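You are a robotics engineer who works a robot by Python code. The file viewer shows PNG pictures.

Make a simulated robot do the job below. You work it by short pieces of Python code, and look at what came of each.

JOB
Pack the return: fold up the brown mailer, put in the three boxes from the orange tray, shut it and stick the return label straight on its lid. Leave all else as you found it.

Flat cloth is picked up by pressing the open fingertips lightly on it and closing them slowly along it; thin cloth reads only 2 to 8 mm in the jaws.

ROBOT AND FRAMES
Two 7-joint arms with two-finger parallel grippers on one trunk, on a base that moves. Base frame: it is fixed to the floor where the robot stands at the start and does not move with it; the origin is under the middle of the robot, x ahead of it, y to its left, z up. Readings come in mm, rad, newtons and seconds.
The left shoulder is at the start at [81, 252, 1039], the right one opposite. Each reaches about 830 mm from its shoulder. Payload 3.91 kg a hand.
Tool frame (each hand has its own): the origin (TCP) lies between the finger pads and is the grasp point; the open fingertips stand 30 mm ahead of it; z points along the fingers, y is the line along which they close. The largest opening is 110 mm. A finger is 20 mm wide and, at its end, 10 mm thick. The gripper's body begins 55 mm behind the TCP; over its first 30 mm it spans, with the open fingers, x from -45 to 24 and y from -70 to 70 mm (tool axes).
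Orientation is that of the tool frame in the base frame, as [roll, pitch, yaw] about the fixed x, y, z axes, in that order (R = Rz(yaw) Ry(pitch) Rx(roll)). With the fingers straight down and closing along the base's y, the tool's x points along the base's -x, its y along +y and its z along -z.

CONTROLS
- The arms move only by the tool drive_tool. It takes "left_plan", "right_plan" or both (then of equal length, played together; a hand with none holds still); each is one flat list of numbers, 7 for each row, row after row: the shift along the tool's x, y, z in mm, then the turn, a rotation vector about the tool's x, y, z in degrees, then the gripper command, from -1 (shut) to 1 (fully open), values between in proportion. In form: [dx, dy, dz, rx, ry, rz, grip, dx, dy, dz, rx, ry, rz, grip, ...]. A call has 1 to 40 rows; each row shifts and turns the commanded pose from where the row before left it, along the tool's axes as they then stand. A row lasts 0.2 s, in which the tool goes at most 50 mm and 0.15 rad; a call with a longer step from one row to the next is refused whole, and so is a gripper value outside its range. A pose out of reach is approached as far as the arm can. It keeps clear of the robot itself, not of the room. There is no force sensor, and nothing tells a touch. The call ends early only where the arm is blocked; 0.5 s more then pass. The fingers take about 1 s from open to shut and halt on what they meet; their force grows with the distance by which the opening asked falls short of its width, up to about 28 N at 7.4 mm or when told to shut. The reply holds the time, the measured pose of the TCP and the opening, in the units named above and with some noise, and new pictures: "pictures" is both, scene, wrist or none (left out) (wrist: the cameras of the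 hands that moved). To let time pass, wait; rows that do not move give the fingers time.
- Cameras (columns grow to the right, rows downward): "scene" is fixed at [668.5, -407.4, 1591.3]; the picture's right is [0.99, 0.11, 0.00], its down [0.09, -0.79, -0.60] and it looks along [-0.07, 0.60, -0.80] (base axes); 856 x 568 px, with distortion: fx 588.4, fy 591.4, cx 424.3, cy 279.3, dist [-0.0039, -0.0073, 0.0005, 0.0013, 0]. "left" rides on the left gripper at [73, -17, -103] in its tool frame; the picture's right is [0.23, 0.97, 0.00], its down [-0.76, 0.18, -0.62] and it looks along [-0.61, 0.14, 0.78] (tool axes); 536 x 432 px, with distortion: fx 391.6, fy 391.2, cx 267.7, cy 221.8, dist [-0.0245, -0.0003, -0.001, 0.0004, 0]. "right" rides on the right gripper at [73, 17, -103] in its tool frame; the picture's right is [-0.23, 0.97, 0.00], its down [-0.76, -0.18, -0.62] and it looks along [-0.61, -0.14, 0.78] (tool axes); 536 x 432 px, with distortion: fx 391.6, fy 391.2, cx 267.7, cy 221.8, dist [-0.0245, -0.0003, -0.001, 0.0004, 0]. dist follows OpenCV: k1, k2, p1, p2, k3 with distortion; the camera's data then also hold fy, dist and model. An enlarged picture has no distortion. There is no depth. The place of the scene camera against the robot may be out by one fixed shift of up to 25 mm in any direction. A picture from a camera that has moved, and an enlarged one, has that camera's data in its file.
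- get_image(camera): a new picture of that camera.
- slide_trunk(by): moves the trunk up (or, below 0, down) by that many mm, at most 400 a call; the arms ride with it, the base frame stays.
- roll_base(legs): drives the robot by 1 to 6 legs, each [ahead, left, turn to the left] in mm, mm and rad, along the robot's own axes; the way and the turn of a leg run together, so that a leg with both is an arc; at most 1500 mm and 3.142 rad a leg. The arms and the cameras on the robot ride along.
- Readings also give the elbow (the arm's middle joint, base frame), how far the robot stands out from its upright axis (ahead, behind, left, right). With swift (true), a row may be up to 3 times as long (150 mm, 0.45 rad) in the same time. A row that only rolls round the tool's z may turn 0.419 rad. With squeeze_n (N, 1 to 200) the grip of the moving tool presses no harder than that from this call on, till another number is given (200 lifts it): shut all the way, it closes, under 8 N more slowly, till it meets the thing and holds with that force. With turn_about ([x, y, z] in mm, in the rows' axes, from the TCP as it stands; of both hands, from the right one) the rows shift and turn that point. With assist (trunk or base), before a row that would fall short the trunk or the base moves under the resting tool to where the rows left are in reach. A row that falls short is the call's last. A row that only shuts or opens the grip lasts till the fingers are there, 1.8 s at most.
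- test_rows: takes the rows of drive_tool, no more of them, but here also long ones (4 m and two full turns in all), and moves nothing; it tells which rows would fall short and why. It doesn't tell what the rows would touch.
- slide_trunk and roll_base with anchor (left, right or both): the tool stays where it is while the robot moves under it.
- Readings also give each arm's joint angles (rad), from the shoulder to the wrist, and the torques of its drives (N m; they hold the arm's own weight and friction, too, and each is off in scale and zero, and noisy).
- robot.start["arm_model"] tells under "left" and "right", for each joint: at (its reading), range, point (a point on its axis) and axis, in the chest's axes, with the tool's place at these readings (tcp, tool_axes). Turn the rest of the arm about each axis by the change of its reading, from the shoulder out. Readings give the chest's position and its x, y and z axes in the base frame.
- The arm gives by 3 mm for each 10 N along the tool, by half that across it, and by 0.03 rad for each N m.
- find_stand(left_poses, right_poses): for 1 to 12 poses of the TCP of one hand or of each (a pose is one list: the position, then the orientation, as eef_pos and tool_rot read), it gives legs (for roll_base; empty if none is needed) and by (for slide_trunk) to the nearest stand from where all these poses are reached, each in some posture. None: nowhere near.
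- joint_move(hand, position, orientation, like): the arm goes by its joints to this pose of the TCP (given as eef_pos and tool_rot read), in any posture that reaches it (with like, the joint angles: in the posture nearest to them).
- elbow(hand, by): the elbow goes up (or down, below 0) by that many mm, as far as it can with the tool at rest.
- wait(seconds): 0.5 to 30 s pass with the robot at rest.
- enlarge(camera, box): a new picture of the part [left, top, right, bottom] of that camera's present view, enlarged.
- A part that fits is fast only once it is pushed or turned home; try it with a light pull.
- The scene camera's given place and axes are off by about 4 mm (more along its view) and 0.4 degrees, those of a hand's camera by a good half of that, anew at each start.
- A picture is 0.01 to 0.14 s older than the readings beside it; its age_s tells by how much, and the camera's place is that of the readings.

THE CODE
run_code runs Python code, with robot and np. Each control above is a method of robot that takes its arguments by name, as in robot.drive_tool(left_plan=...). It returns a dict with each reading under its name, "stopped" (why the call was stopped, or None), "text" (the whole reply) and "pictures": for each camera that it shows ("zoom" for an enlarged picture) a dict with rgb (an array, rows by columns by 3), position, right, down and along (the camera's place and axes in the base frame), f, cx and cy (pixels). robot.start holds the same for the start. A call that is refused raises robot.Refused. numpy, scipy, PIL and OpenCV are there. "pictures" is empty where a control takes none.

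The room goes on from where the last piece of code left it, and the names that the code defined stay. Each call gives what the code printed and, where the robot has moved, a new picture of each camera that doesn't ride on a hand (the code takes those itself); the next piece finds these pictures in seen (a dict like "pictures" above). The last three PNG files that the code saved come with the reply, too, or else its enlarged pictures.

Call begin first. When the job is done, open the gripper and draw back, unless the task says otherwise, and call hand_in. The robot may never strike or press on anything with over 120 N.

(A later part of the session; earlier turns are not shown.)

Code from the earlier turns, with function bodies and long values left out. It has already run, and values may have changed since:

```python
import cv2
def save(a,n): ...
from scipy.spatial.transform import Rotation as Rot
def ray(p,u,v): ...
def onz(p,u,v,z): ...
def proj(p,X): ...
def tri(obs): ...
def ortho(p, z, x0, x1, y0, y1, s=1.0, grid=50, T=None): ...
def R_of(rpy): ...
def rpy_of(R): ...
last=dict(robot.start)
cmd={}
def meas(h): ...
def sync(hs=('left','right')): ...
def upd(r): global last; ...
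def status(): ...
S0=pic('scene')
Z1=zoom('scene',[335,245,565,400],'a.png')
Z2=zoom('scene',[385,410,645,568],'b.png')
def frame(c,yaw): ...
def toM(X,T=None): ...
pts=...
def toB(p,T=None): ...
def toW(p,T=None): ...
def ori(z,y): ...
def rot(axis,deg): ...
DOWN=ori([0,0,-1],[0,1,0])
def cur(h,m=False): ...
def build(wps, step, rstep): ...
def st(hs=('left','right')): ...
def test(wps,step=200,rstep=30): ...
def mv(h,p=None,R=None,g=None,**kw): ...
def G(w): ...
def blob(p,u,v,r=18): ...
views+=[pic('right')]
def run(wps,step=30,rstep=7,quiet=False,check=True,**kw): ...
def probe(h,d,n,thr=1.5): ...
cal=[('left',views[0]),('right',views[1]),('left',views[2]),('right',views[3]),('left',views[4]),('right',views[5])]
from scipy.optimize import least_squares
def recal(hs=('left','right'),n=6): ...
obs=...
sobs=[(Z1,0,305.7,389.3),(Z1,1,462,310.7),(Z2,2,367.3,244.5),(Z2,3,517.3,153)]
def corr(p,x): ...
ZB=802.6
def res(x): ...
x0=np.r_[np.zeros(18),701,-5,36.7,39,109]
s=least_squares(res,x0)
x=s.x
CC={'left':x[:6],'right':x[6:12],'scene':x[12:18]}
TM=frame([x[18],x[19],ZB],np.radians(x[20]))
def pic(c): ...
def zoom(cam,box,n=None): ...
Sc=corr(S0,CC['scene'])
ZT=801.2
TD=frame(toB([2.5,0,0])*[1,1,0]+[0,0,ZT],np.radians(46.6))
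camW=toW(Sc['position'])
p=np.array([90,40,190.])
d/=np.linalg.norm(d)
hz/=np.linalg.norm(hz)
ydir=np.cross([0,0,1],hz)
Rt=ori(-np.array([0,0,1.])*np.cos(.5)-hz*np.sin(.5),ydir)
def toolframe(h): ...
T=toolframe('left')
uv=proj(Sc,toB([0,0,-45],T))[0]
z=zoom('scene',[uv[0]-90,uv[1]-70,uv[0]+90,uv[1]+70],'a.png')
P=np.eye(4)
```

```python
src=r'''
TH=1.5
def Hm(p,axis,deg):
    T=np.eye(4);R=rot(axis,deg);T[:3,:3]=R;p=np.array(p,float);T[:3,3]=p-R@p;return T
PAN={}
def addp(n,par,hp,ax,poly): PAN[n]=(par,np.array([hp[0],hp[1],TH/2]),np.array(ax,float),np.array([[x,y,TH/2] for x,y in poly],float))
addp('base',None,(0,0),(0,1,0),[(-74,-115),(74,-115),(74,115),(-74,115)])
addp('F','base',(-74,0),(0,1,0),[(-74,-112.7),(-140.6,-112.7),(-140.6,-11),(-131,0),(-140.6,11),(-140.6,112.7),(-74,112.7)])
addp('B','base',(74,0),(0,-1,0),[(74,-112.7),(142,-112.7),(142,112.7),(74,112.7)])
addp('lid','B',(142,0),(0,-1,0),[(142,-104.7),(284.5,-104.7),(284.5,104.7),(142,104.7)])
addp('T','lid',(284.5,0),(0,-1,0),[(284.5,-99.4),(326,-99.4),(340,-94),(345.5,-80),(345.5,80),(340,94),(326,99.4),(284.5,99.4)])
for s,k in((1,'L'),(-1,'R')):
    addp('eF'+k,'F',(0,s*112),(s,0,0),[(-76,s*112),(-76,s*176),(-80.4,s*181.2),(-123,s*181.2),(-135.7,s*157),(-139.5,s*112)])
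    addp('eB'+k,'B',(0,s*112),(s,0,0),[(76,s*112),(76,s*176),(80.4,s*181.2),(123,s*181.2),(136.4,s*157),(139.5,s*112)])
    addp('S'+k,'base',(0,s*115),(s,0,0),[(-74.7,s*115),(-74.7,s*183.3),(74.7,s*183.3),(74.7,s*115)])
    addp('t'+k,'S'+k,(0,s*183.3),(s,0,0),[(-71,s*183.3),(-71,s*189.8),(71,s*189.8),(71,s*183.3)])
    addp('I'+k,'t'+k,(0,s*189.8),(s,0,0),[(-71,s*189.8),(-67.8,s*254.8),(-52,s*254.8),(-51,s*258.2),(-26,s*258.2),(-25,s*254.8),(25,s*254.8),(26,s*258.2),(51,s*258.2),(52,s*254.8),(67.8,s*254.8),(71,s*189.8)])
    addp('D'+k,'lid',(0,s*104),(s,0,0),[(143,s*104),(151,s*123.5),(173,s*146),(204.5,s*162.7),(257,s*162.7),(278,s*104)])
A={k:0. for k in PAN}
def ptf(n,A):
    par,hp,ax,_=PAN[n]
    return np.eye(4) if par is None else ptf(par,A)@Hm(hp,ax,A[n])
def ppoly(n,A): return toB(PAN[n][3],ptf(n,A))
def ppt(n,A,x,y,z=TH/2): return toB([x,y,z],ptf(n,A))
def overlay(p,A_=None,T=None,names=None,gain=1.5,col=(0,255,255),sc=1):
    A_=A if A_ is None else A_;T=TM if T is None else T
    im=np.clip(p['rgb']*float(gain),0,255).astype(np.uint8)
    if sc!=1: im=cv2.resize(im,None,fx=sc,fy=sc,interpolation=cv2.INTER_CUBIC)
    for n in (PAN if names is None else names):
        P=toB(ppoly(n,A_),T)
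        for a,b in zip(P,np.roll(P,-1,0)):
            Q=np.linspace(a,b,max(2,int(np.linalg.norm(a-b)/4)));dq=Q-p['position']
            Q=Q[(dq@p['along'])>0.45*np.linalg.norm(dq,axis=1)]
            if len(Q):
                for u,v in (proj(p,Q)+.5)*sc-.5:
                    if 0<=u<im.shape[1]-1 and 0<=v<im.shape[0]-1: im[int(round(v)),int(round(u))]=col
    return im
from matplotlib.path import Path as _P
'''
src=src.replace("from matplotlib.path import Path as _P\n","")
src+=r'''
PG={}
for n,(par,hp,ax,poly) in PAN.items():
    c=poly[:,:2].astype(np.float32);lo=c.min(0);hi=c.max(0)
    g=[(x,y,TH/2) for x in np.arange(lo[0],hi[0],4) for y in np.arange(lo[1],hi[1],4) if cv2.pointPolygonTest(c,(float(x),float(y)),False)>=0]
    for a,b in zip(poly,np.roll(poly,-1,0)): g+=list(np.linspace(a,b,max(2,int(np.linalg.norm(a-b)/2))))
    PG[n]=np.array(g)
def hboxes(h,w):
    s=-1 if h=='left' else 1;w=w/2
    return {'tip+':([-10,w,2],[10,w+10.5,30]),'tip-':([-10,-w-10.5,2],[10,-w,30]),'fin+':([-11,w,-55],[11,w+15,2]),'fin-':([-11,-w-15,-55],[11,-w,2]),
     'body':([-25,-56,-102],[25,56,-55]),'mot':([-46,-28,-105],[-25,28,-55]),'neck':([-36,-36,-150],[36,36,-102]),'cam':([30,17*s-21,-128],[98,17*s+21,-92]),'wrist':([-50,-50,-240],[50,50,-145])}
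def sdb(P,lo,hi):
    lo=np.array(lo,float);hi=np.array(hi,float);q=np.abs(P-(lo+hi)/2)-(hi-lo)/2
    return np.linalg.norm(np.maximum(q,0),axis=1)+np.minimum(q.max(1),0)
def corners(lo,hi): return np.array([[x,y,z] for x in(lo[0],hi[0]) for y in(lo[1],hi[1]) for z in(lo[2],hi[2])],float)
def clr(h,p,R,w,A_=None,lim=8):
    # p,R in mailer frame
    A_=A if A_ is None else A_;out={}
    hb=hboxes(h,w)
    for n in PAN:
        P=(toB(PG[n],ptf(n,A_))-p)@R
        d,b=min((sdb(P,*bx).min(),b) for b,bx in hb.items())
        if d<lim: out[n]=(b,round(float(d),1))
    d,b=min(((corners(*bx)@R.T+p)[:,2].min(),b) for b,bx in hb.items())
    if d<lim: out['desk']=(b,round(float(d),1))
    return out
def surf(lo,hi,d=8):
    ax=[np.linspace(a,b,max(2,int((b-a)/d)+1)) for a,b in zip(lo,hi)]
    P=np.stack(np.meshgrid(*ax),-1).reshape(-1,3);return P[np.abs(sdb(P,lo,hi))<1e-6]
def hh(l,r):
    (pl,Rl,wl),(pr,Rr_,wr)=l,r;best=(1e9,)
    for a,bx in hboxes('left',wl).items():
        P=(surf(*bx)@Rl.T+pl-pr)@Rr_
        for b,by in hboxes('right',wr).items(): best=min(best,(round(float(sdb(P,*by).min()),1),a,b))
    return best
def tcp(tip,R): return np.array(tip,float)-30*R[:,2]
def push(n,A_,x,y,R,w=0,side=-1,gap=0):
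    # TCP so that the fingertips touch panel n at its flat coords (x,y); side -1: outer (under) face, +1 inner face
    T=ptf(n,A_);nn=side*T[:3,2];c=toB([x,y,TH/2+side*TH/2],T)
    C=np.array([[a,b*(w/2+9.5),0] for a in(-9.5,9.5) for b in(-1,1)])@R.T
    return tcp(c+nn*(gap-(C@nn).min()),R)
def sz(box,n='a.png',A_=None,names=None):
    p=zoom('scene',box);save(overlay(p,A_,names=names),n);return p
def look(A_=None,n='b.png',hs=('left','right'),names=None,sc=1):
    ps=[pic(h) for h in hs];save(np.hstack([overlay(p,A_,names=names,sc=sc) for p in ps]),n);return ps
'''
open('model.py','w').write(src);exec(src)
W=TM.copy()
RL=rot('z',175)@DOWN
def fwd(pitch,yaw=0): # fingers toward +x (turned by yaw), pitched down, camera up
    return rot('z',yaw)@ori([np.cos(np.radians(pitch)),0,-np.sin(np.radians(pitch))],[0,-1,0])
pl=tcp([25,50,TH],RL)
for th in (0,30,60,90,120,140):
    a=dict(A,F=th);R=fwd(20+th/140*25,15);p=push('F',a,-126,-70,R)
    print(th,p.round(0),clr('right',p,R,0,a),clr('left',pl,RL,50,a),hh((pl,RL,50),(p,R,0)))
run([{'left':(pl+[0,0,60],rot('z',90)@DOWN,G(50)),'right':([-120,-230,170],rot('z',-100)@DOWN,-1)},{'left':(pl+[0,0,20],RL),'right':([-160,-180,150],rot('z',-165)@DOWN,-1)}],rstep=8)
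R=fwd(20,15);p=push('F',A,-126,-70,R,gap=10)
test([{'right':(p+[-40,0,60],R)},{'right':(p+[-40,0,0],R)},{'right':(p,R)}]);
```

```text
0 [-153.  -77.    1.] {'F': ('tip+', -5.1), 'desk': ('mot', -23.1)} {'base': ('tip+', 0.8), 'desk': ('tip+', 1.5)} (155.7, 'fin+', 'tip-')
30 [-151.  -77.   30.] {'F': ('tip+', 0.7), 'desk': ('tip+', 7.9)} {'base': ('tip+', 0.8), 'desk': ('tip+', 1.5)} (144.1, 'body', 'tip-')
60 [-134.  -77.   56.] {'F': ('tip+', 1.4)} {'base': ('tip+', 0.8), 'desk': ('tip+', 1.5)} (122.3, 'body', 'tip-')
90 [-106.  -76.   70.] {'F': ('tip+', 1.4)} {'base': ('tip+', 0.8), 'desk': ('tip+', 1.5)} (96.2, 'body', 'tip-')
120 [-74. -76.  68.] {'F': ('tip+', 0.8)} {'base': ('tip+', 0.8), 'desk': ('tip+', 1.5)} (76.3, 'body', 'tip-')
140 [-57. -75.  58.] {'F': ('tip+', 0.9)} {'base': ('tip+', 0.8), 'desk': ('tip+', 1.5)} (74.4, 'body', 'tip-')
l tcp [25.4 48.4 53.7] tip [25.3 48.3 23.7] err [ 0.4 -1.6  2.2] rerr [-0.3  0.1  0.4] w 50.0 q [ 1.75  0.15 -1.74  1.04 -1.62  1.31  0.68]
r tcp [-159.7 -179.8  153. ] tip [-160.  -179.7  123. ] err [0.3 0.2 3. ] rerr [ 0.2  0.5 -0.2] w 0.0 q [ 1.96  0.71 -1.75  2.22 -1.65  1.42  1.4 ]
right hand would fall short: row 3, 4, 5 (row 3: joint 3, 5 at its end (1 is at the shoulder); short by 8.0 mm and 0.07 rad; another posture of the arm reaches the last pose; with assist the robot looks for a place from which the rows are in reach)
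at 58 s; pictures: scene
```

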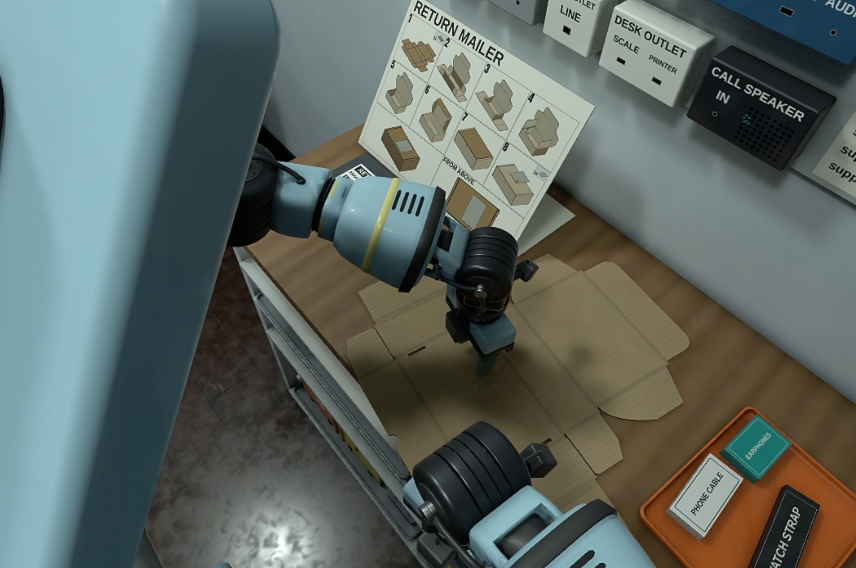

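```python
AM=robot.start['arm_model']
def chest():
    T=np.eye(4);T[:3,:3]=np.array(last['chest axes']).T;T[:3,3]=last['chest position'];return T
def fk(h,q,C=None):
    m=AM[h];C=chest() if C is None else C;T=C.copy();P=[];Ax=[]
    for i in range(7):
        P.append(toB(m['point'][i],T));Ax.append(T[:3,:3]@m['axis'][i])
        T=T@Hm(m['point'][i],m['axis'][i],np.degrees(q[i]-m['at'][i]))
    return toB(m['tcp'],T),T[:3,:3]@np.array(m['tool_axes']).T,np.array(P),np.array(Ax)
def jac(h,q=None):
    q=last[h+'_joint angles'] if q is None else q
    p,R,P,Ax=fk(h,q);return np.vstack([np.cross(Ax,p-P).T,Ax.T])
def ik(h,p,R,q0=None,C=None,it=60):
    p=toB(p);R=W[:3,:3]@R;q=np.array(last[h+'_joint angles'] if q0 is None else q0,float);rg=np.array(AM[h]['range'])
    for i in range(it):
        pp,Rp,P,Ax=fk(h,q,C);e=np.r_[(p-pp)/300,Rot.from_matrix(R@Rp.T).as_rotvec()]
        if np.linalg.norm(e)<1e-3:break
        J=np.vstack([np.cross(Ax,pp-P).T/300,Ax.T]);e=e*min(1,.4/np.linalg.norm(e))
        dq=J.T@np.linalg.solve(J@J.T+1e-3*np.eye(6),e)
        fx=((q+dq<rg[:,0])|(q+dq>rg[:,1]))
        if fx.any():
            J[:,fx]=0;dq=J.T@np.linalg.solve(J@J.T+1e-3*np.eye(6),e)
        q=np.clip(q+dq,rg[:,0],rg[:,1])
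    return q,round(float(np.linalg.norm(e)*300),1),toW(P[3]).round(0)
for h in('left','right'):
    p,R,P,Ax=fk(h,last[h+'_joint angles']);print(p-meas(h)[0],toW(P[[1,3,5]]).round(0))
def tq(wps,step=50,rstep=8):
    rows,poses=build(wps,step,rstep);N=len(next(iter(rows.values())))
    if N>40: return tq(wps,step*1.4,rstep*1.4)
    return robot.test_rows(**{h+'_plan':[float(x) for q in rows[h] for x in q] for h in rows})['text']
for pit,yaw in((20,45),(30,30),(30,45),(35,15),(40,30),(30,60),(45,0)):
    R=fwd(pit,yaw);p=push('F',A,-126,-70,R,gap=10)
    print(pit,yaw,tq([{'right':(p+[-40,0,60],R)},{'right':(p+[-40,0,0],R)},{'right':(p,R)}])[:130],ik('right',p,R))
```

```text
[-0.137  0.86  -1.19 ] [[-529.  165.  389.]
 [-209.  233.  324.]
 [  26.   50.  243.]]
[ 1.303 -0.104 -0.02 ] [[-456. -333.  389.]
 [-159. -486.  389.]
 [-157. -181.  343.]]
20 45 right hand would fall short: row 7, 8, 9, 10, 11, 12 (row 7: joint 5 at its end (1 is at the shoulder); short by 14.0 mm and 0.122 (array([-1.132,  2.566,  0.837,  2.152, -2.812,  1.036,  1.905]), 120.0, array([-144., -452.,  391.]))
30 30 right hand would fall short: row 6, 7, 8, 9, 10, 11 (row 6: joint 5 at its end (1 is at the shoulder); short by 4.0 mm and 0.035 r (array([ 1.979, -0.194, -2.566,  2.077, -2.794,  1.495,  2.55 ]), 71.5, array([-147., -207.,  378.]))
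30 45 right hand would fall short: row 7, 8, 9, 10, 11 (row 7: joint 5 at its end (1 is at the shoulder); short by 13.0 mm and 0.122 rad (array([-1.124,  2.566,  0.923,  2.044, -2.47 ,  0.602,  1.32 ]), 120.0, array([-143., -450.,  395.]))
35 15 every row is in reach (array([ 1.868, -0.095, -2.566,  2.035, -2.862,  1.559,  2.616]), 1.9, array([-139., -238.,  342.]))
40 30 right hand would fall short: row 7, 8, 9, 10 (row 7: joint 3, 5 at its end (1 is at the shoulder); short by 9.0 mm and 0.07 rad; a (array([ 2.047, -0.136, -2.566,  2.09 , -2.758,  1.281,  2.494]), 49.1, array([-140., -225.,  401.]))
30 60 every row is in reach (array([-1.1  ,  2.566,  0.803,  2.109, -2.862,  0.491,  1.465]), 120.0, array([-144., -452.,  400.]))
45 0 every row is in reach (array([ 1.594,  0.166, -2.107,  1.974, -2.784,  1.684,  2.242]), 0.0, array([-147., -318.,  264.]))
at 58 s; pictures: scene
```

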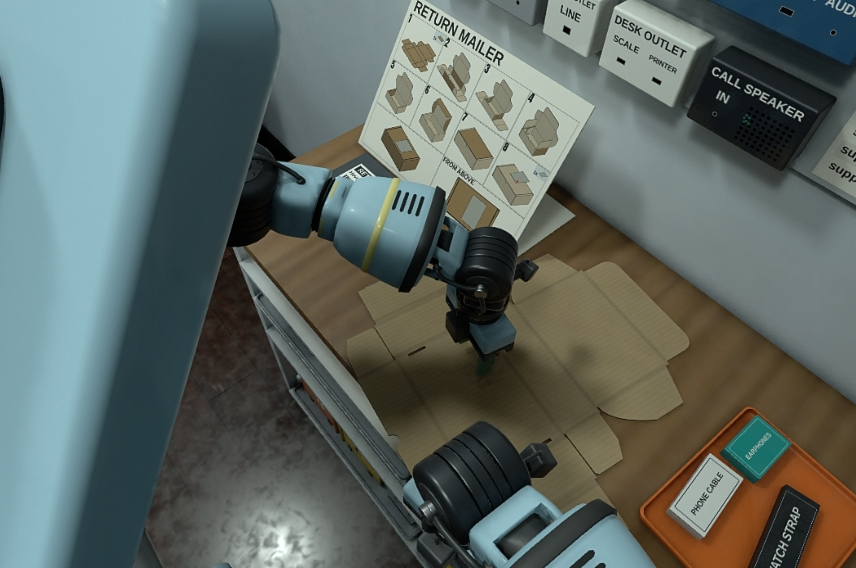

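```python
mv('left',pl+[0,0,-2.5],step=8)
print(last['left_joint torques'])
R=fwd(45,0)
p0=tcp([-135,-70,-23],R)
print(clr('right',p0,R,0))
run([{'right':(p0+[-35,0,60],R)},{'right':(p0+[-35,0,0],R)},{'right':(p0,R),'step':12}])
ps=look(hs=('right',),n='b.png',sc=1.5)
a=dict(A,F=50)
mv('right',push('F',a,-126,-70,R),step=8)
sz([335,240,700,568],'a.png',a)
look(a,'c.png');
```

```text
l tcp [27.3 50.7 31.1] tip [27.4 50.6  1.1] err [2.3 0.7 2.1] rerr [-0.2 -0.   0.3] w 50.0 q [ 1.72  0.13 -1.75  0.99 -1.64  1.28  0.66]
[18.1, -1.41, 5.89, 0.18, -0.11, -0.14, -0.01]
{'F': ('tip+', 2.8), 'desk': ('tip+', -30.1)}
r tcp [-157.3  -69.8   -0.3] tip [-136.3  -69.8  -21.8] err [-1.1  0.2  1.5] rerr [-0.1  0.7  0. ] w 0.0 q [ 1.72  0.06 -2.25  1.98 -2.67  1.62  2.42]
r tcp [-138.1  -70.1   56.2] tip [-117.1  -70.    34.8] err [-1.7 -0.1  1. ] rerr [0.1 0.6 0.2] w 0.0 q [ 1.84  0.12 -2.16  2.07 -2.57  1.63  2.35]
at 64 s; pictures: scene, b.png, a.png, c.png
```

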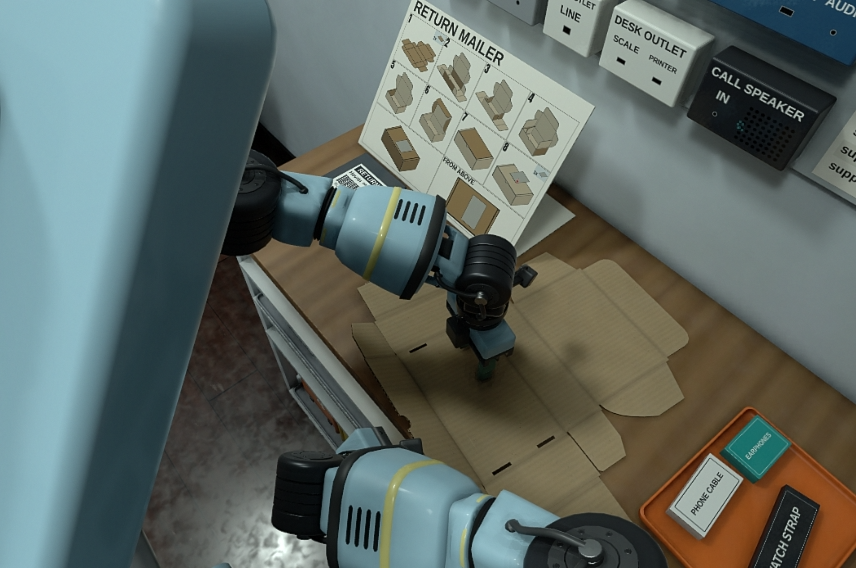

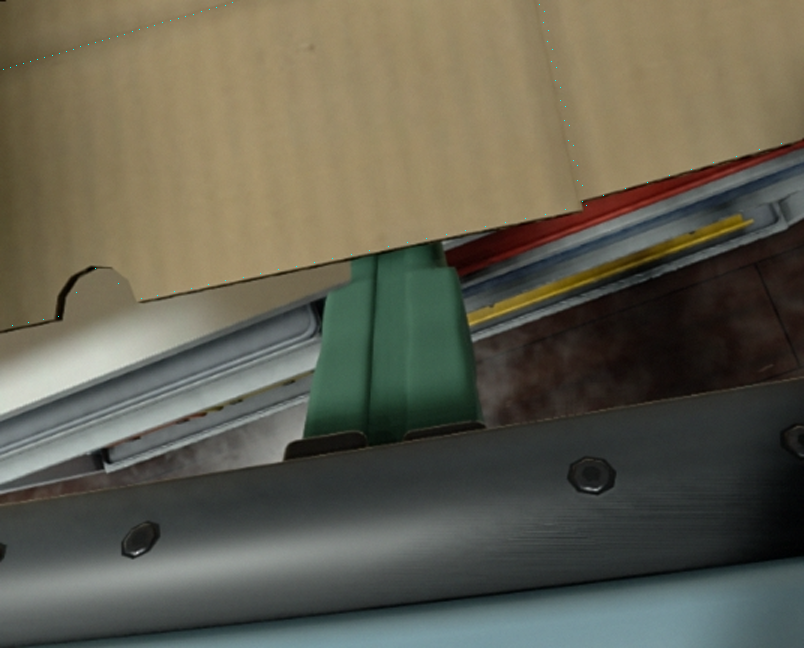

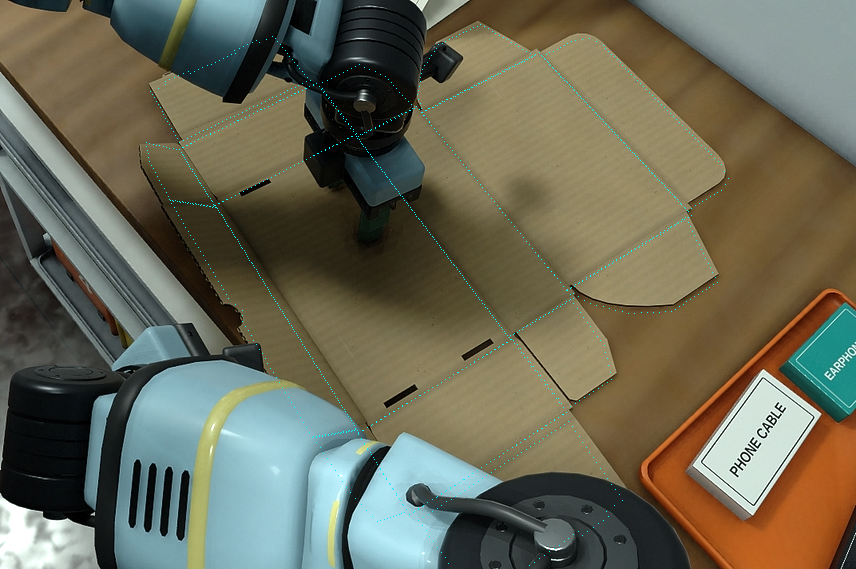

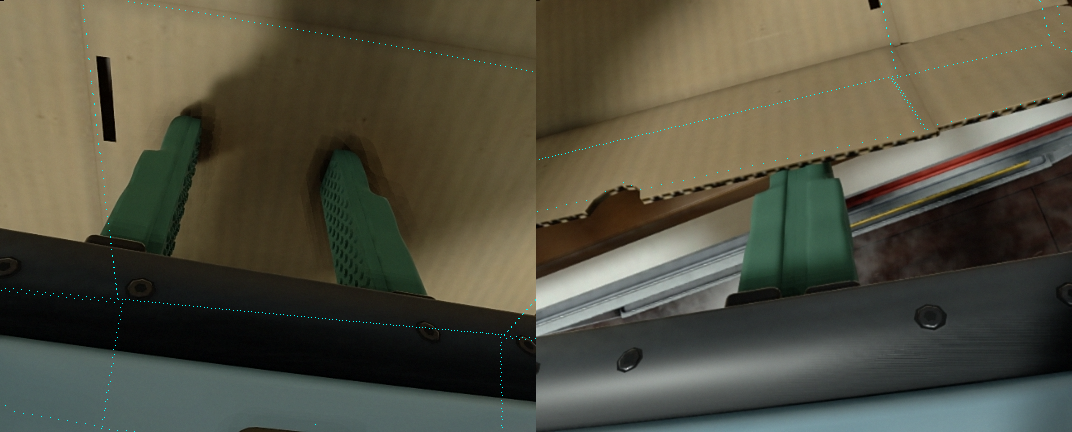

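```python
def fit(obs,free,A0=None,T0=None,full=False,verbose=True):
    A0=dict(A if A0 is None else A0);T0=TM if T0 is None else T0
    def mk(x):
        D=np.eye(4);D[:2,3]=x[:2];D[2,3]=x[3];D[:3,:3]=Rot.from_euler('xyz',[x[4],x[5],x[2]],degrees=True).as_matrix()
        a=dict(A0);a.update({k:x[6+i] for i,k in enumerate(free)});return T0@D,a
    def res(x):
        T,a=mk(x);r=[]
        for p,n,px,py,u,v in obs:
            X=toB(ppt(n,a,px,py,TH),T);r+=list((proj(p,X)[0]-[u,v])*np.linalg.norm(X-p['position'])/p['f'])
        w=(0.01,0.01,0.01)+((0.02,)*3 if full is True else (100,)*3)
        if full=='fixed': w=(100,)*6
        return np.r_[r,x[:6]*w,(x[6:]-[A0[k] for k in free])*.003]
    s=least_squares(res,np.r_[np.zeros(6),[A0[k] for k in free]],loss='soft_l1');T,a=mk(s.x)
    if verbose: print('dx,dy,yaw,dz,roll,pitch',s.x[:6].round(1),{k:round(float(a[k]),1) for k in free},'res',np.hypot(*res(s.x)[:2*len(obs)].reshape(-1,2).T).round(1))
    return T,a
st();print(last['left_joint torques'])
zs=zoom('scene',[335,240,700,568]);pr=pic('right');pl_=pic('left')
ob=[(pr,'base',-74,-112,365,43),(pr,'F',-140.6,-112.7,402,131),(pr,'F',-140.6,-11,105,201),(pr,'F',-140.6,11,50,213),(pr,'base',-54,-108.5,339,8),
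(zs,'base',-39,108.5,255,187),(zs,'base',-39,-108.5,400,395),(zs,'base',39,-108.5,478,349),(pl_,'base',39,108.5,106,101),(zs,'eFL',-123,181.2,141,144),(zs,'DR',257,-162.7,718,274),(zs,'DL',257,162.7,481,22),(zs,'lid',284.5,-104.7,690,209),(zs,'eBR',123,-181.2,615,372)]
T_,a_=fit(ob,['F','B','lid'],dict(A,F=45),full=True)
```

```text
l tcp [27.3 49.1 37.9] tip [27.5 48.9  7.9] err [ 2.3 -0.9  8.9] rerr [-0.5 -0.4  0.6] w 50.0 q [ 1.73  0.13 -1.75  0.99 -1.63  1.28  0.66]
r tcp [-138.1  -70.1   56.2] tip [-117.1  -70.    34.8] err [-1.7 -0.1  1. ] rerr [0.1 0.6 0.2] w 0.0 q [ 1.84  0.12 -2.16  2.07 -2.57  1.63  2.35]
[12.3, -0.11, 2.27, 0.44, 0.04, 0.51, -0.14]
dx,dy,yaw,dz,roll,pitch [ 3.7 -0.5  1.1  6.6 -0.1  6.4] {'F': 30.7, 'B': 7.2, 'lid': -1.8} res [3.6 0.9 0.5 0.1 0.4 0.5 0.7 0.8 0.7 1.2 0.5 3.8 1.  1.3]
at 64 s; pictures: 120_zoom.png
```

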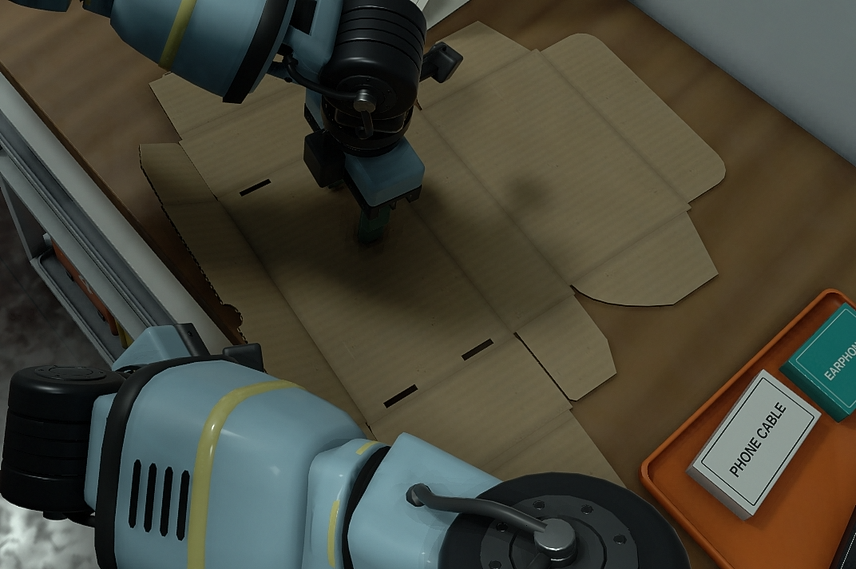

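```python
mv('right',p0+[-25,0,25],step=10)
st()
pr=pic('right');zs=zoom('scene',[335,240,700,568])
save(overlay(zs,dict(A,F=15)),'a.png');save(overlay(pr,dict(A,F=15),sc=1.5),'b.png')
```

```text
r tcp [-181.4  -69.5   26.3] tip [-160.3  -69.5    4.9] err [-0.1  0.5  3.1] rerr [-0.   0.4 -0. ] w 0.0 q [ 1.74  0.04 -2.22  2.08 -2.62  1.72  2.45]
l tcp [27.3 50.2 31.6] tip [27.3 50.2  1.6] err [2.3 0.2 2.6] rerr [-0.1 -0.   0.3] w 50.0 q [ 1.72  0.13 -1.76  0.99 -1.64  1.28  0.66]
r tcp [-181.4  -69.5   26.3] tip [-160.3  -69.5    4.9] err [-0.1  0.5  3.1] rerr [-0.   0.4 -0. ] w 0.0 q [ 1.74  0.04 -2.22  2.08 -2.62  1.72  2.45]
at 65 s; pictures: scene, a.png, b.png
```

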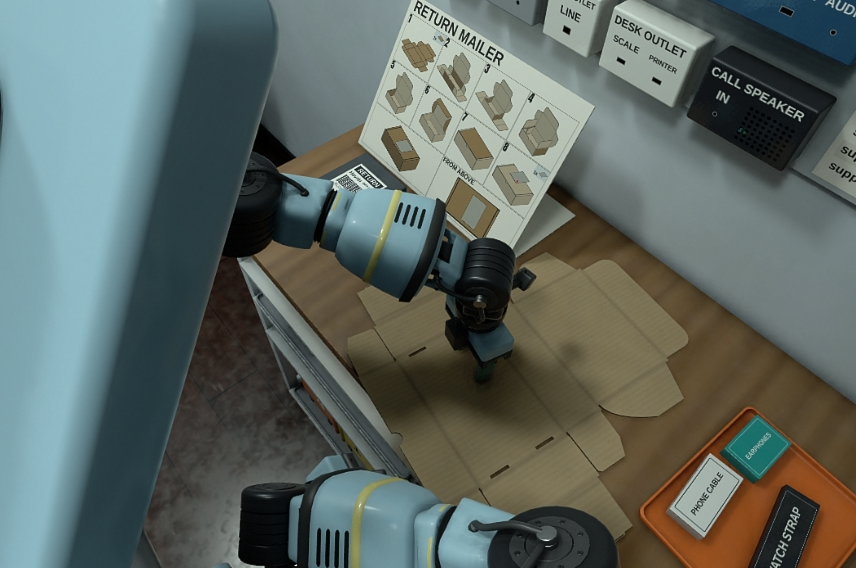

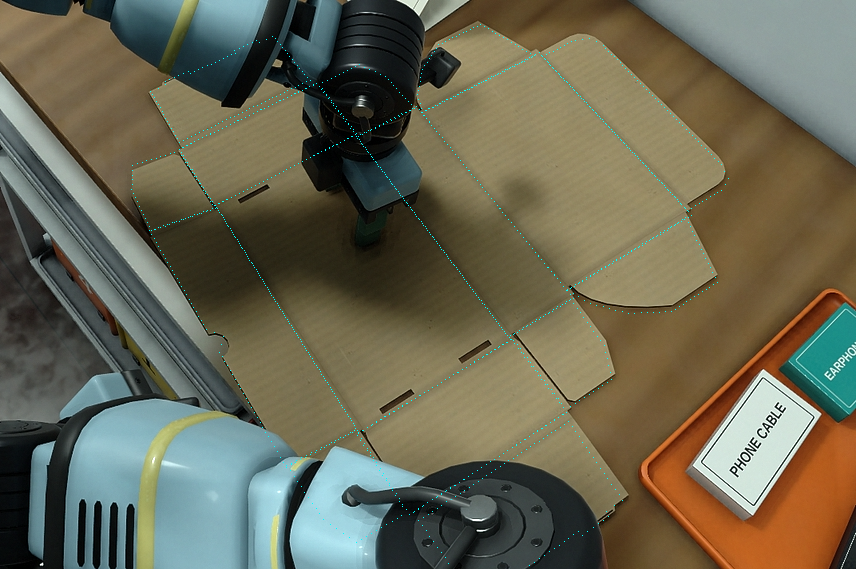

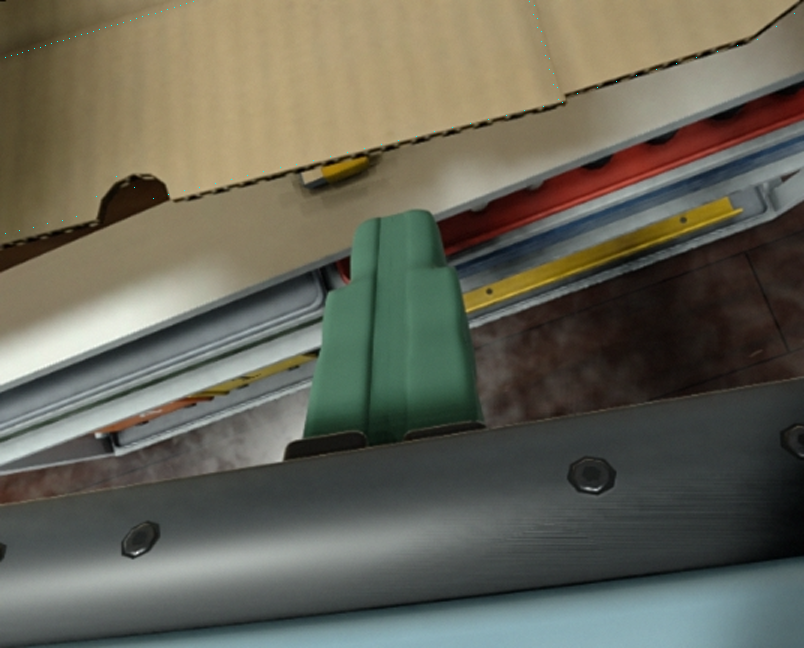

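```python
ob=[(zs,'base',-39,108.5,254,193),(zs,'base',-39,-108.5,397,401),(zs,'base',39,-108.5,475,351),(zs,'DR',257,-162.7,717,275),(zs,'DL',257,162.7,479,22),(zs,'lid',284.5,-104.7,688,210),(zs,'eBR',123,-181.2,614,373),(pr,'F',-140.6,-112.7,565/1.5,102/1.5),(pr,'F',-140.6,-11,172/1.5,200/1.5)]
TM,A=fit(ob,['F'],dict(A,F=15));W=TM.copy()
RL=rot('z',180)@DOWN
pl=tcp([-12,-5,TH],RL)
def arc(n,A_,ths,x,y,Rf,**k): 
    return [(push(n,dict(A_,**{n:t}),x,y,Rf(t) if callable(Rf) else Rf,**k),Rf(t) if callable(Rf) else Rf) for t in ths]
R=fwd(45,0)
path=arc('F',A,range(50,106,5),-128,-35,R)
print(clr('left',pl,RL,100,dict(A,F=110)),hh((pl,RL,100),path[-1]+(0,)))
run([{'left':(cur('left')[0]+[0,0,20],None,None)},{'left':(pl+[0,0,15],RL,G(100)),'n':5},{'left':(pl+[0,0,-5],RL),'step':6}])
p1=tcp([-135,-35,-6],R);print(clr('right',p1,R,0))
run([{'right':(p1+[-25,0,0],R)},{'right':(p1,R),'step':10},{'right':path[0],'step':8}])
run([{'right':q} for q in path[1:]],step=6);st(['left'])
a=dict(A,F=105)
sz([335,240,700,568],'a.png',a);look(a,'b.png');
```

```text
dx,dy,yaw,dz,roll,pitch [ 1.9 -0.1  0.8 -0.   0.   0. ] {'F': 9.3} res [0.4 1.4 0.6 1.  1.3 3.3 0.9 0.2 0.2]
{'base': ('tip+', 0.8), 'desk': ('tip+', 1.5)} (17.9, 'mot', 'tip-')
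l tcp [-9.6 -5.6 33.3] tip [-9.4 -5.6  3.3] err [ 2.4 -0.6  6.8] rerr [-0.  -0.2  0. ] w 100.6 q [ 1.74  0.08 -1.8   1.13 -1.66  1.26  0.95]
{'F': ('tip+', -1.0), 'desk': ('tip+', -13.1)}
r tcp [-138.7  -35.7   57.2] tip [-117.8  -35.7   35.7] err [-1.  -0.7  0.4] rerr [-0.   0.8  0.1] w 0.0 q [ 1.83  0.04 -2.13  1.99 -2.53  1.62  2.32]
r tcp [-87.8 -34.8  78.3] tip [-66.7 -34.8  56.9] err [-1.2  0.2  2.8] rerr [0.  0.5 0. ] w 0.0 q [ 1.9   0.1  -2.09  1.92 -2.49  1.51  2.2 ]
l tcp [-7.9 -7.7 32.6] tip [-7.5 -7.7  2.6] err [ 4.1 -2.7  6.1] rerr [-0.  -0.7 -0.3] w 100.3 q [ 1.74  0.08 -1.8   1.12 -1.66  1.26  0.94]
at 73 s; pictures: scene, a.png, b.png
```

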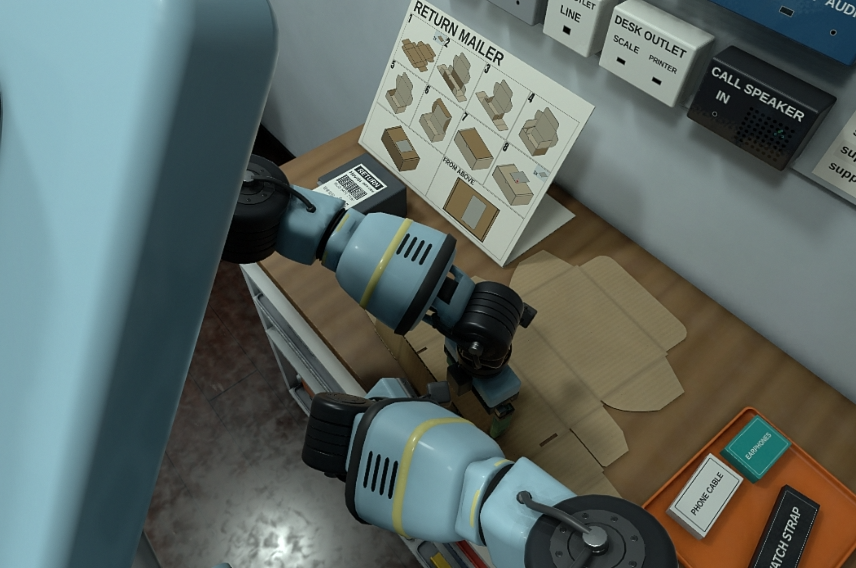

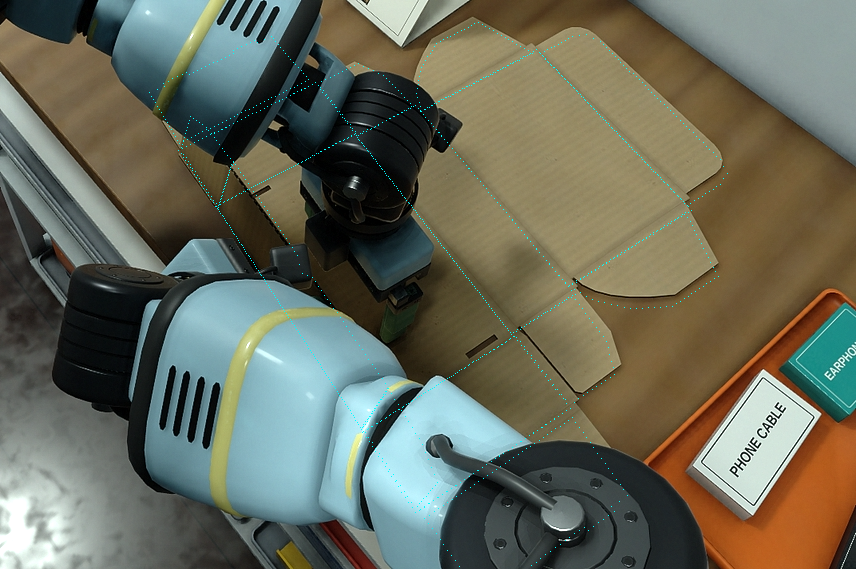

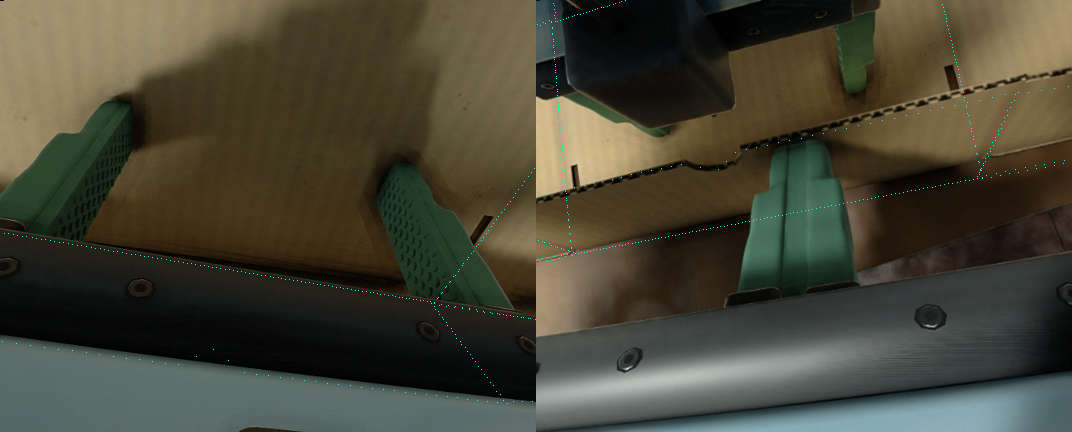

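```python
zs=zoom('scene',[335,240,700,568]);pr=pic('right')
ob=[(zs,'base',39,-108.5,481,346),(zs,'DL',257,162.7,473,17),(zs,'DR',257,-162.7,717,266),(zs,'eBR',123,-181.2,620,366),(pr,'F',-140.6,-11,205,147),(pr,'F',-140.6,11,149,162),(pr,'base',-23.6,108.5,39,167),(pr,'base',-23.6,-108.5,415,66)]
T_,a_=fit(ob,['F'],dict(A,F=100))
mv('right',cur('right')[0]+[-45,0,10],step=10)
TM=T_;W=TM.copy();A['F']=80
pr=pic('right');save(overlay(pr,A,sc=2),'b.png')
```

```text
dx,dy,yaw,dz,roll,pitch [ 3.5 -1.1  1.7  0.   0.   0. ] {'F': 101.7} res [0.6 0.6 2.1 0.6 0.3 0.7 0.2 3.5]
r tcp [-130.2  -35.2   87.9] tip [-109.1  -35.2   66.5] err [ 1.4 -0.2  2.4] rerr [-0.   0.4 -0.2] w 0.0 q [ 1.89  0.07 -2.08  2.03 -2.48  1.63  2.29]
at 74 s; pictures: scene, b.png
```

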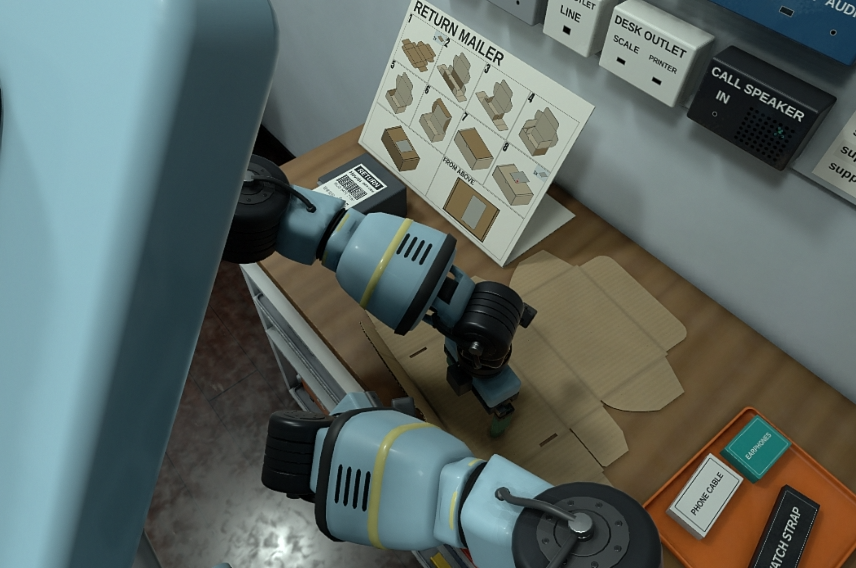

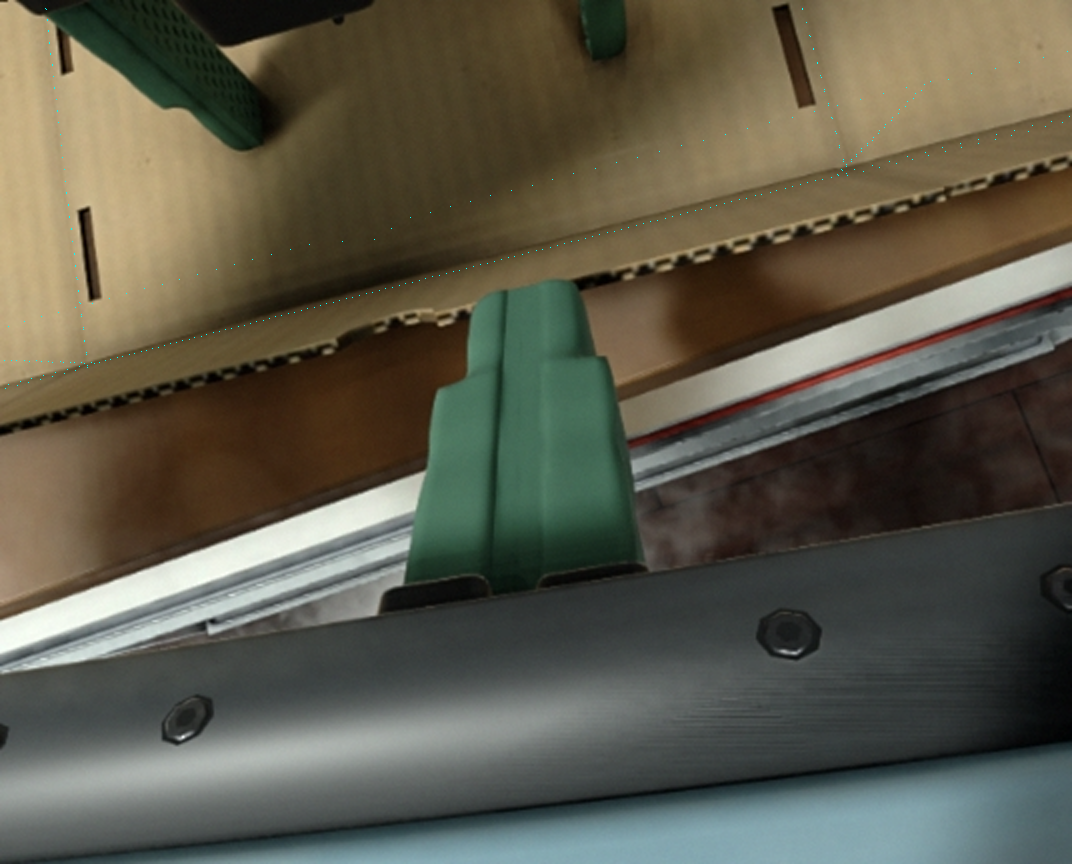

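```python
ob=[(pr,'F',-140.6,-11,436/2,322/2),(pr,'F',-140.6,11,336/2,347/2),(pr,'base',-23.6,108.5,85/2,208/2),(pr,'base',-54.2,108.5,95/2,299/2),(pr,'base',-23.6,-108.5,781/2,6/2),(pr,'base',-54.2,-108.5,807/2,106/2)]
T_,a_=fit(ob,['F'],dict(A,F=60))
mv('right',cur('right')[0]+[-25,0,0],step=10)
p1_=pic('right');upd(robot.wait(seconds=10));p2_=pic('right')
save(np.hstack([overlay(p1_,a_,T_),overlay(p2_,a_,T_)]),'b.png')
```

```text
dx,dy,yaw,dz,roll,pitch [ 0.1 -0.   0.2  0.  -0.   0. ] {'F': 60.5} res [0.7 1.  0.3 0.5 1.2 0.9]
r tcp [-160.3  -30.6   89.2] tip [-139.3  -31.2   67.8] err [ 0.7 -0.6  3.7] rerr [-0.   0.4 -0.1] w 0.0 q [ 1.87  0.04 -2.08  2.08 -2.48  1.7   2.34]
at 85 s; pictures: scene, b.png
```

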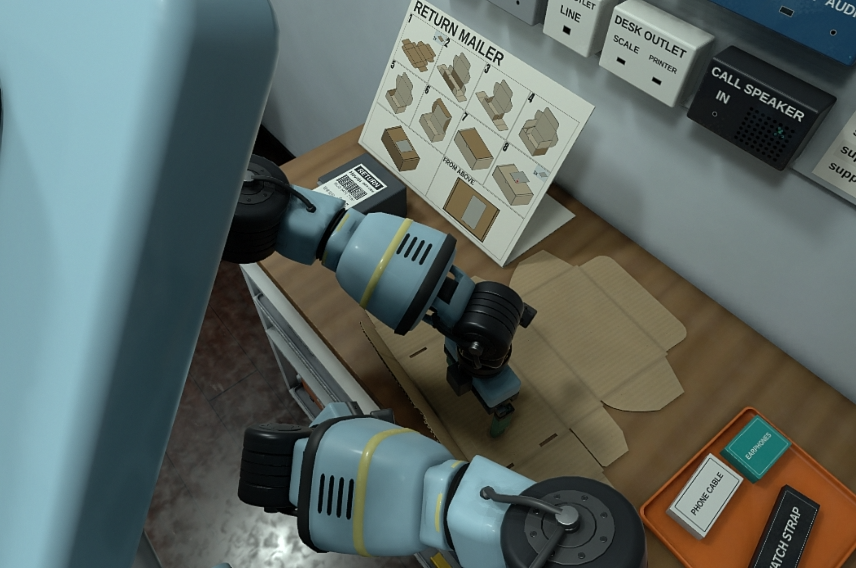

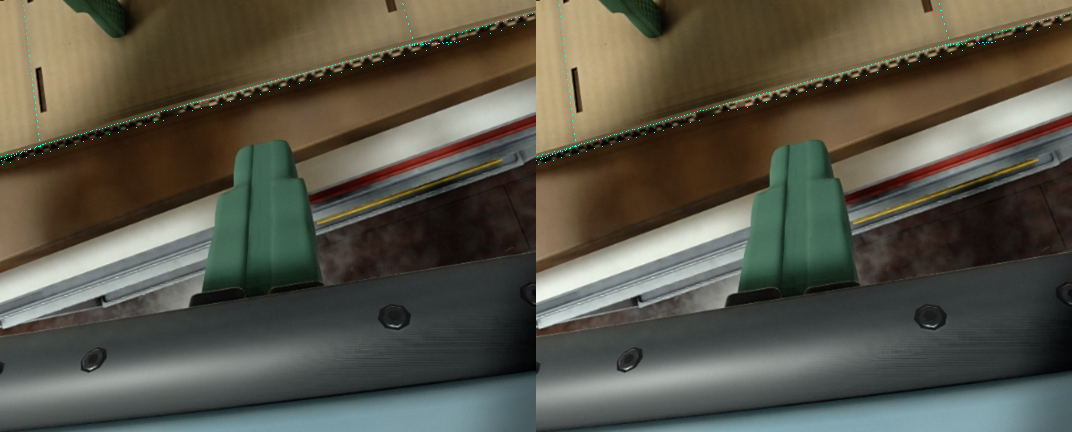

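```python
TM=T_;A=a_;W=TM.copy()
RL=rot('y',18)@rot('z',180)@DOWN
pl=push('base',A,2,5,RL,100,side=1)
R=fwd(42,0)
path=arc('F',A,list(range(60,141,5)),-128,-35,R)
print(pl,clr('left',pl,RL,100,dict(A,F=142)),hh((pl,RL,100),path[-1]+(0,)),clr('right',*path[-1],0,dict(A,F=140)))
run([{'left':(cur('left')[0]+[0,0,15],None,None)},{'left':(pl+[0,0,10],RL,G(100))},{'left':(pl+[0,0,-5],RL),'step':6}])
run([{'right':(path[0][0]+[-25,0,0],R)},{'right':path[0],'step':10}]+[{'right':q} for q in path[1:]],step=7);st(['left'])
a=dict(A,F=140)
pr=pic('right');save(overlay(pr,a,sc=2),'b.png')
```

```text
[11.271  5.    32.967] {'base': ('tip+', 1.0), 'desk': ('tip-', 1.3)} (29.2, 'fin+', 'tip+') {'F': ('tip+', 1.0)}
Traceback (most recent call last):
  File "code28", line 8, in <module>
    run([{'left':(cur('left')[0]+[0,0,15],None,None)},{'left':(pl+[0,0,10],RL,G(100))},{'left':(pl+[0,0,-5],RL),'step':6}])
    ~~~^^^^^^^^^^^^^^^^^^^^^^^^^^^^^^^^^^^^^^^^^^^^^^^^^^^^^^^^^^^^^^^^^^^^^^^^^^^^^^^^^^^^^^^^^^^^^^^^^^^^^^^^^^^^^^^^^^^^
  File "code15", line 9, in run
    raise RuntimeError('chunk %d: '%i+t['text'])
RuntimeError: chunk 0: left hand would fall short: row 7 (row 7: the arm is stretched; short by 6.0 mm and 0.0 rad; the last pose is in reach with the trunk moved by -150.0 mm; with assist the robot looks for a place from which the rows are in reach)
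at 85 s; pictures: scene
```

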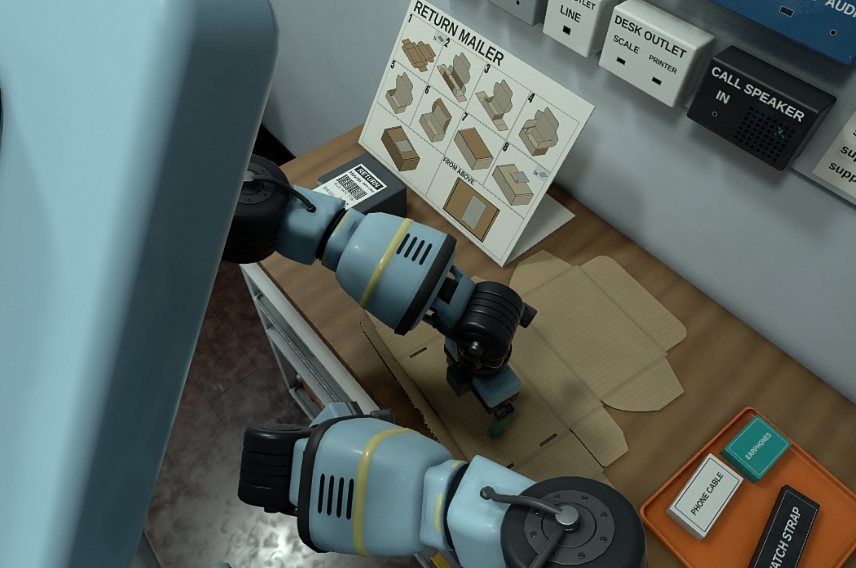

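```python
run([{'left':(cur('left')[0]+[0,0,40],None,None),'right':(cur('right')[0]+[0,-20,40],None,None)}])
r=upd(robot.slide_trunk(by=-120,anchor='both'));print(r['text']);st()
```

```text
l tcp [-14.7  -4.6  68. ] tip [-14.6  -4.8  38. ] err [ 1.1 -1.2  1.5] rerr [-0.3 -0.2 -0. ] w 100.5 q [ 1.79  0.11 -1.77  1.2  -1.63  1.31  0.98]
r tcp [-159.7  -48.2  129. ] tip [-138.6  -49.   107.6] err [1.5 1.2 3.5] rerr [-0.   0.4 -0.1] w 0.0 q [ 1.96  0.11 -2.02  2.2  -2.41  1.73  2.32]
time: 88.6
left_eef_pos: [696.2, -11.4, 870.5]
left_tool_rot: [3.136, -0.004, 0.666]
left_width: 100.5
left_joint angles: [2.161, 0.197, -1.625, 1.436, -1.538, 1.52, 1.107]
left_joint torques: [17.64, -0.07, 7.91, -0.93, -0.09, -0.07, -0.07]
left_elbow: [405.3, 90.8, 1073.8]
right_eef_pos: [614.4, -139.4, 931.5]
right_tool_rot: [3.141, -0.778, 0.666]
right_width: 0.0
right_joint angles: [2.281, 0.15, -1.665, 2.346, -2.101, 1.939, 2.248]
right_joint torques: [22.36, 0.61, 7.04, -2.97, -0.47, 0.5, -0.17]
right_elbow: [804.7, -297.3, 1110.3]
trunk travel left (down, up): [-329.0, 186.0]
robot x, y, heading: [324.2, -402.6, 0.802]
stands out: [639.0, 311.0, 351.0, 343.0]
chest position: [366.9, -357.3, 1074.4]
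chest axes: [[0.5914, 0.6065, -0.5313], [-0.7159, 0.6982, 0.0], [0.371, 0.3804, 0.8472]]
l tcp [-15.1  -4.4  69.3] tip [-14.9  -4.6  39.3] err [ 0.7 -1.   2.8] rerr [-0.3 -0.2 -0. ] w 100.5 q [ 2.16  0.2  -1.62  1.44 -1.54  1.52  1.11]
r tcp [-160.   -49.8  130.3] tip [-139.   -50.5  108.9] err [ 1.2 -0.4  4.8] rerr [-0.   0.4 -0.1] w 0.0 q [ 2.28  0.15 -1.66  2.35 -2.1   1.94  2.25]
at 89 s; pictures: scene
```

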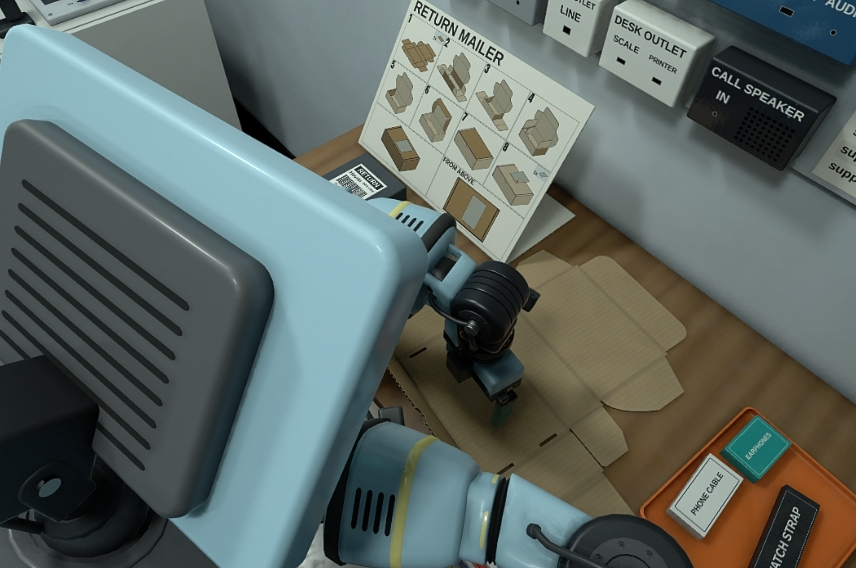

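```python
recal()
run([{'left':(pl+[0,0,10],RL,G(100))},{'left':(pl+[0,0,-5],RL),'step':6}])
run([{'right':(path[0][0]+[-25,0,0],R)},{'right':path[0],'step':10}]+[{'right':q} for q in path[1:]],step=7);st(['left'])
a=dict(A,F=140)
pr=pic('right');save(overlay(pr,a,sc=2),'b.png')
```

```text
left recal [1.8 0.4 2. ] [-0.16 -0.41  0.02] sd [0.7 0.4 0.6]
right recal [1.2 0.8 3.2] [-0.26  0.25 -0.09] sd [0.5 0.6 0.4]
l tcp [10.5  4.5 33.1] tip [1.1 4.5 4.6] err [-0.8 -0.5  5.1] rerr [0.  0.3 0.3] w 100.3 q [ 2.06  0.02 -1.62  0.9  -1.36  1.71  0.8 ]
r tcp [-58.9 -34.8  59.9] tip [-36.6 -34.8  39.8] err [-2.6  0.2  2.8] rerr [ 0.1  0.  -0. ] w 0.0 q [ 2.39  0.14 -2.04  2.08 -2.3   1.5   2.2 ]
l tcp [10.4  4.4 33.1] tip [1.1 4.4 4.6] err [-0.8 -0.6  5.1] rerr [0.  0.  0.4] w 100.3 q [ 2.07  0.02 -1.62  0.91 -1.36  1.71  0.81]
at 100 s; pictures: scene, b.png
```

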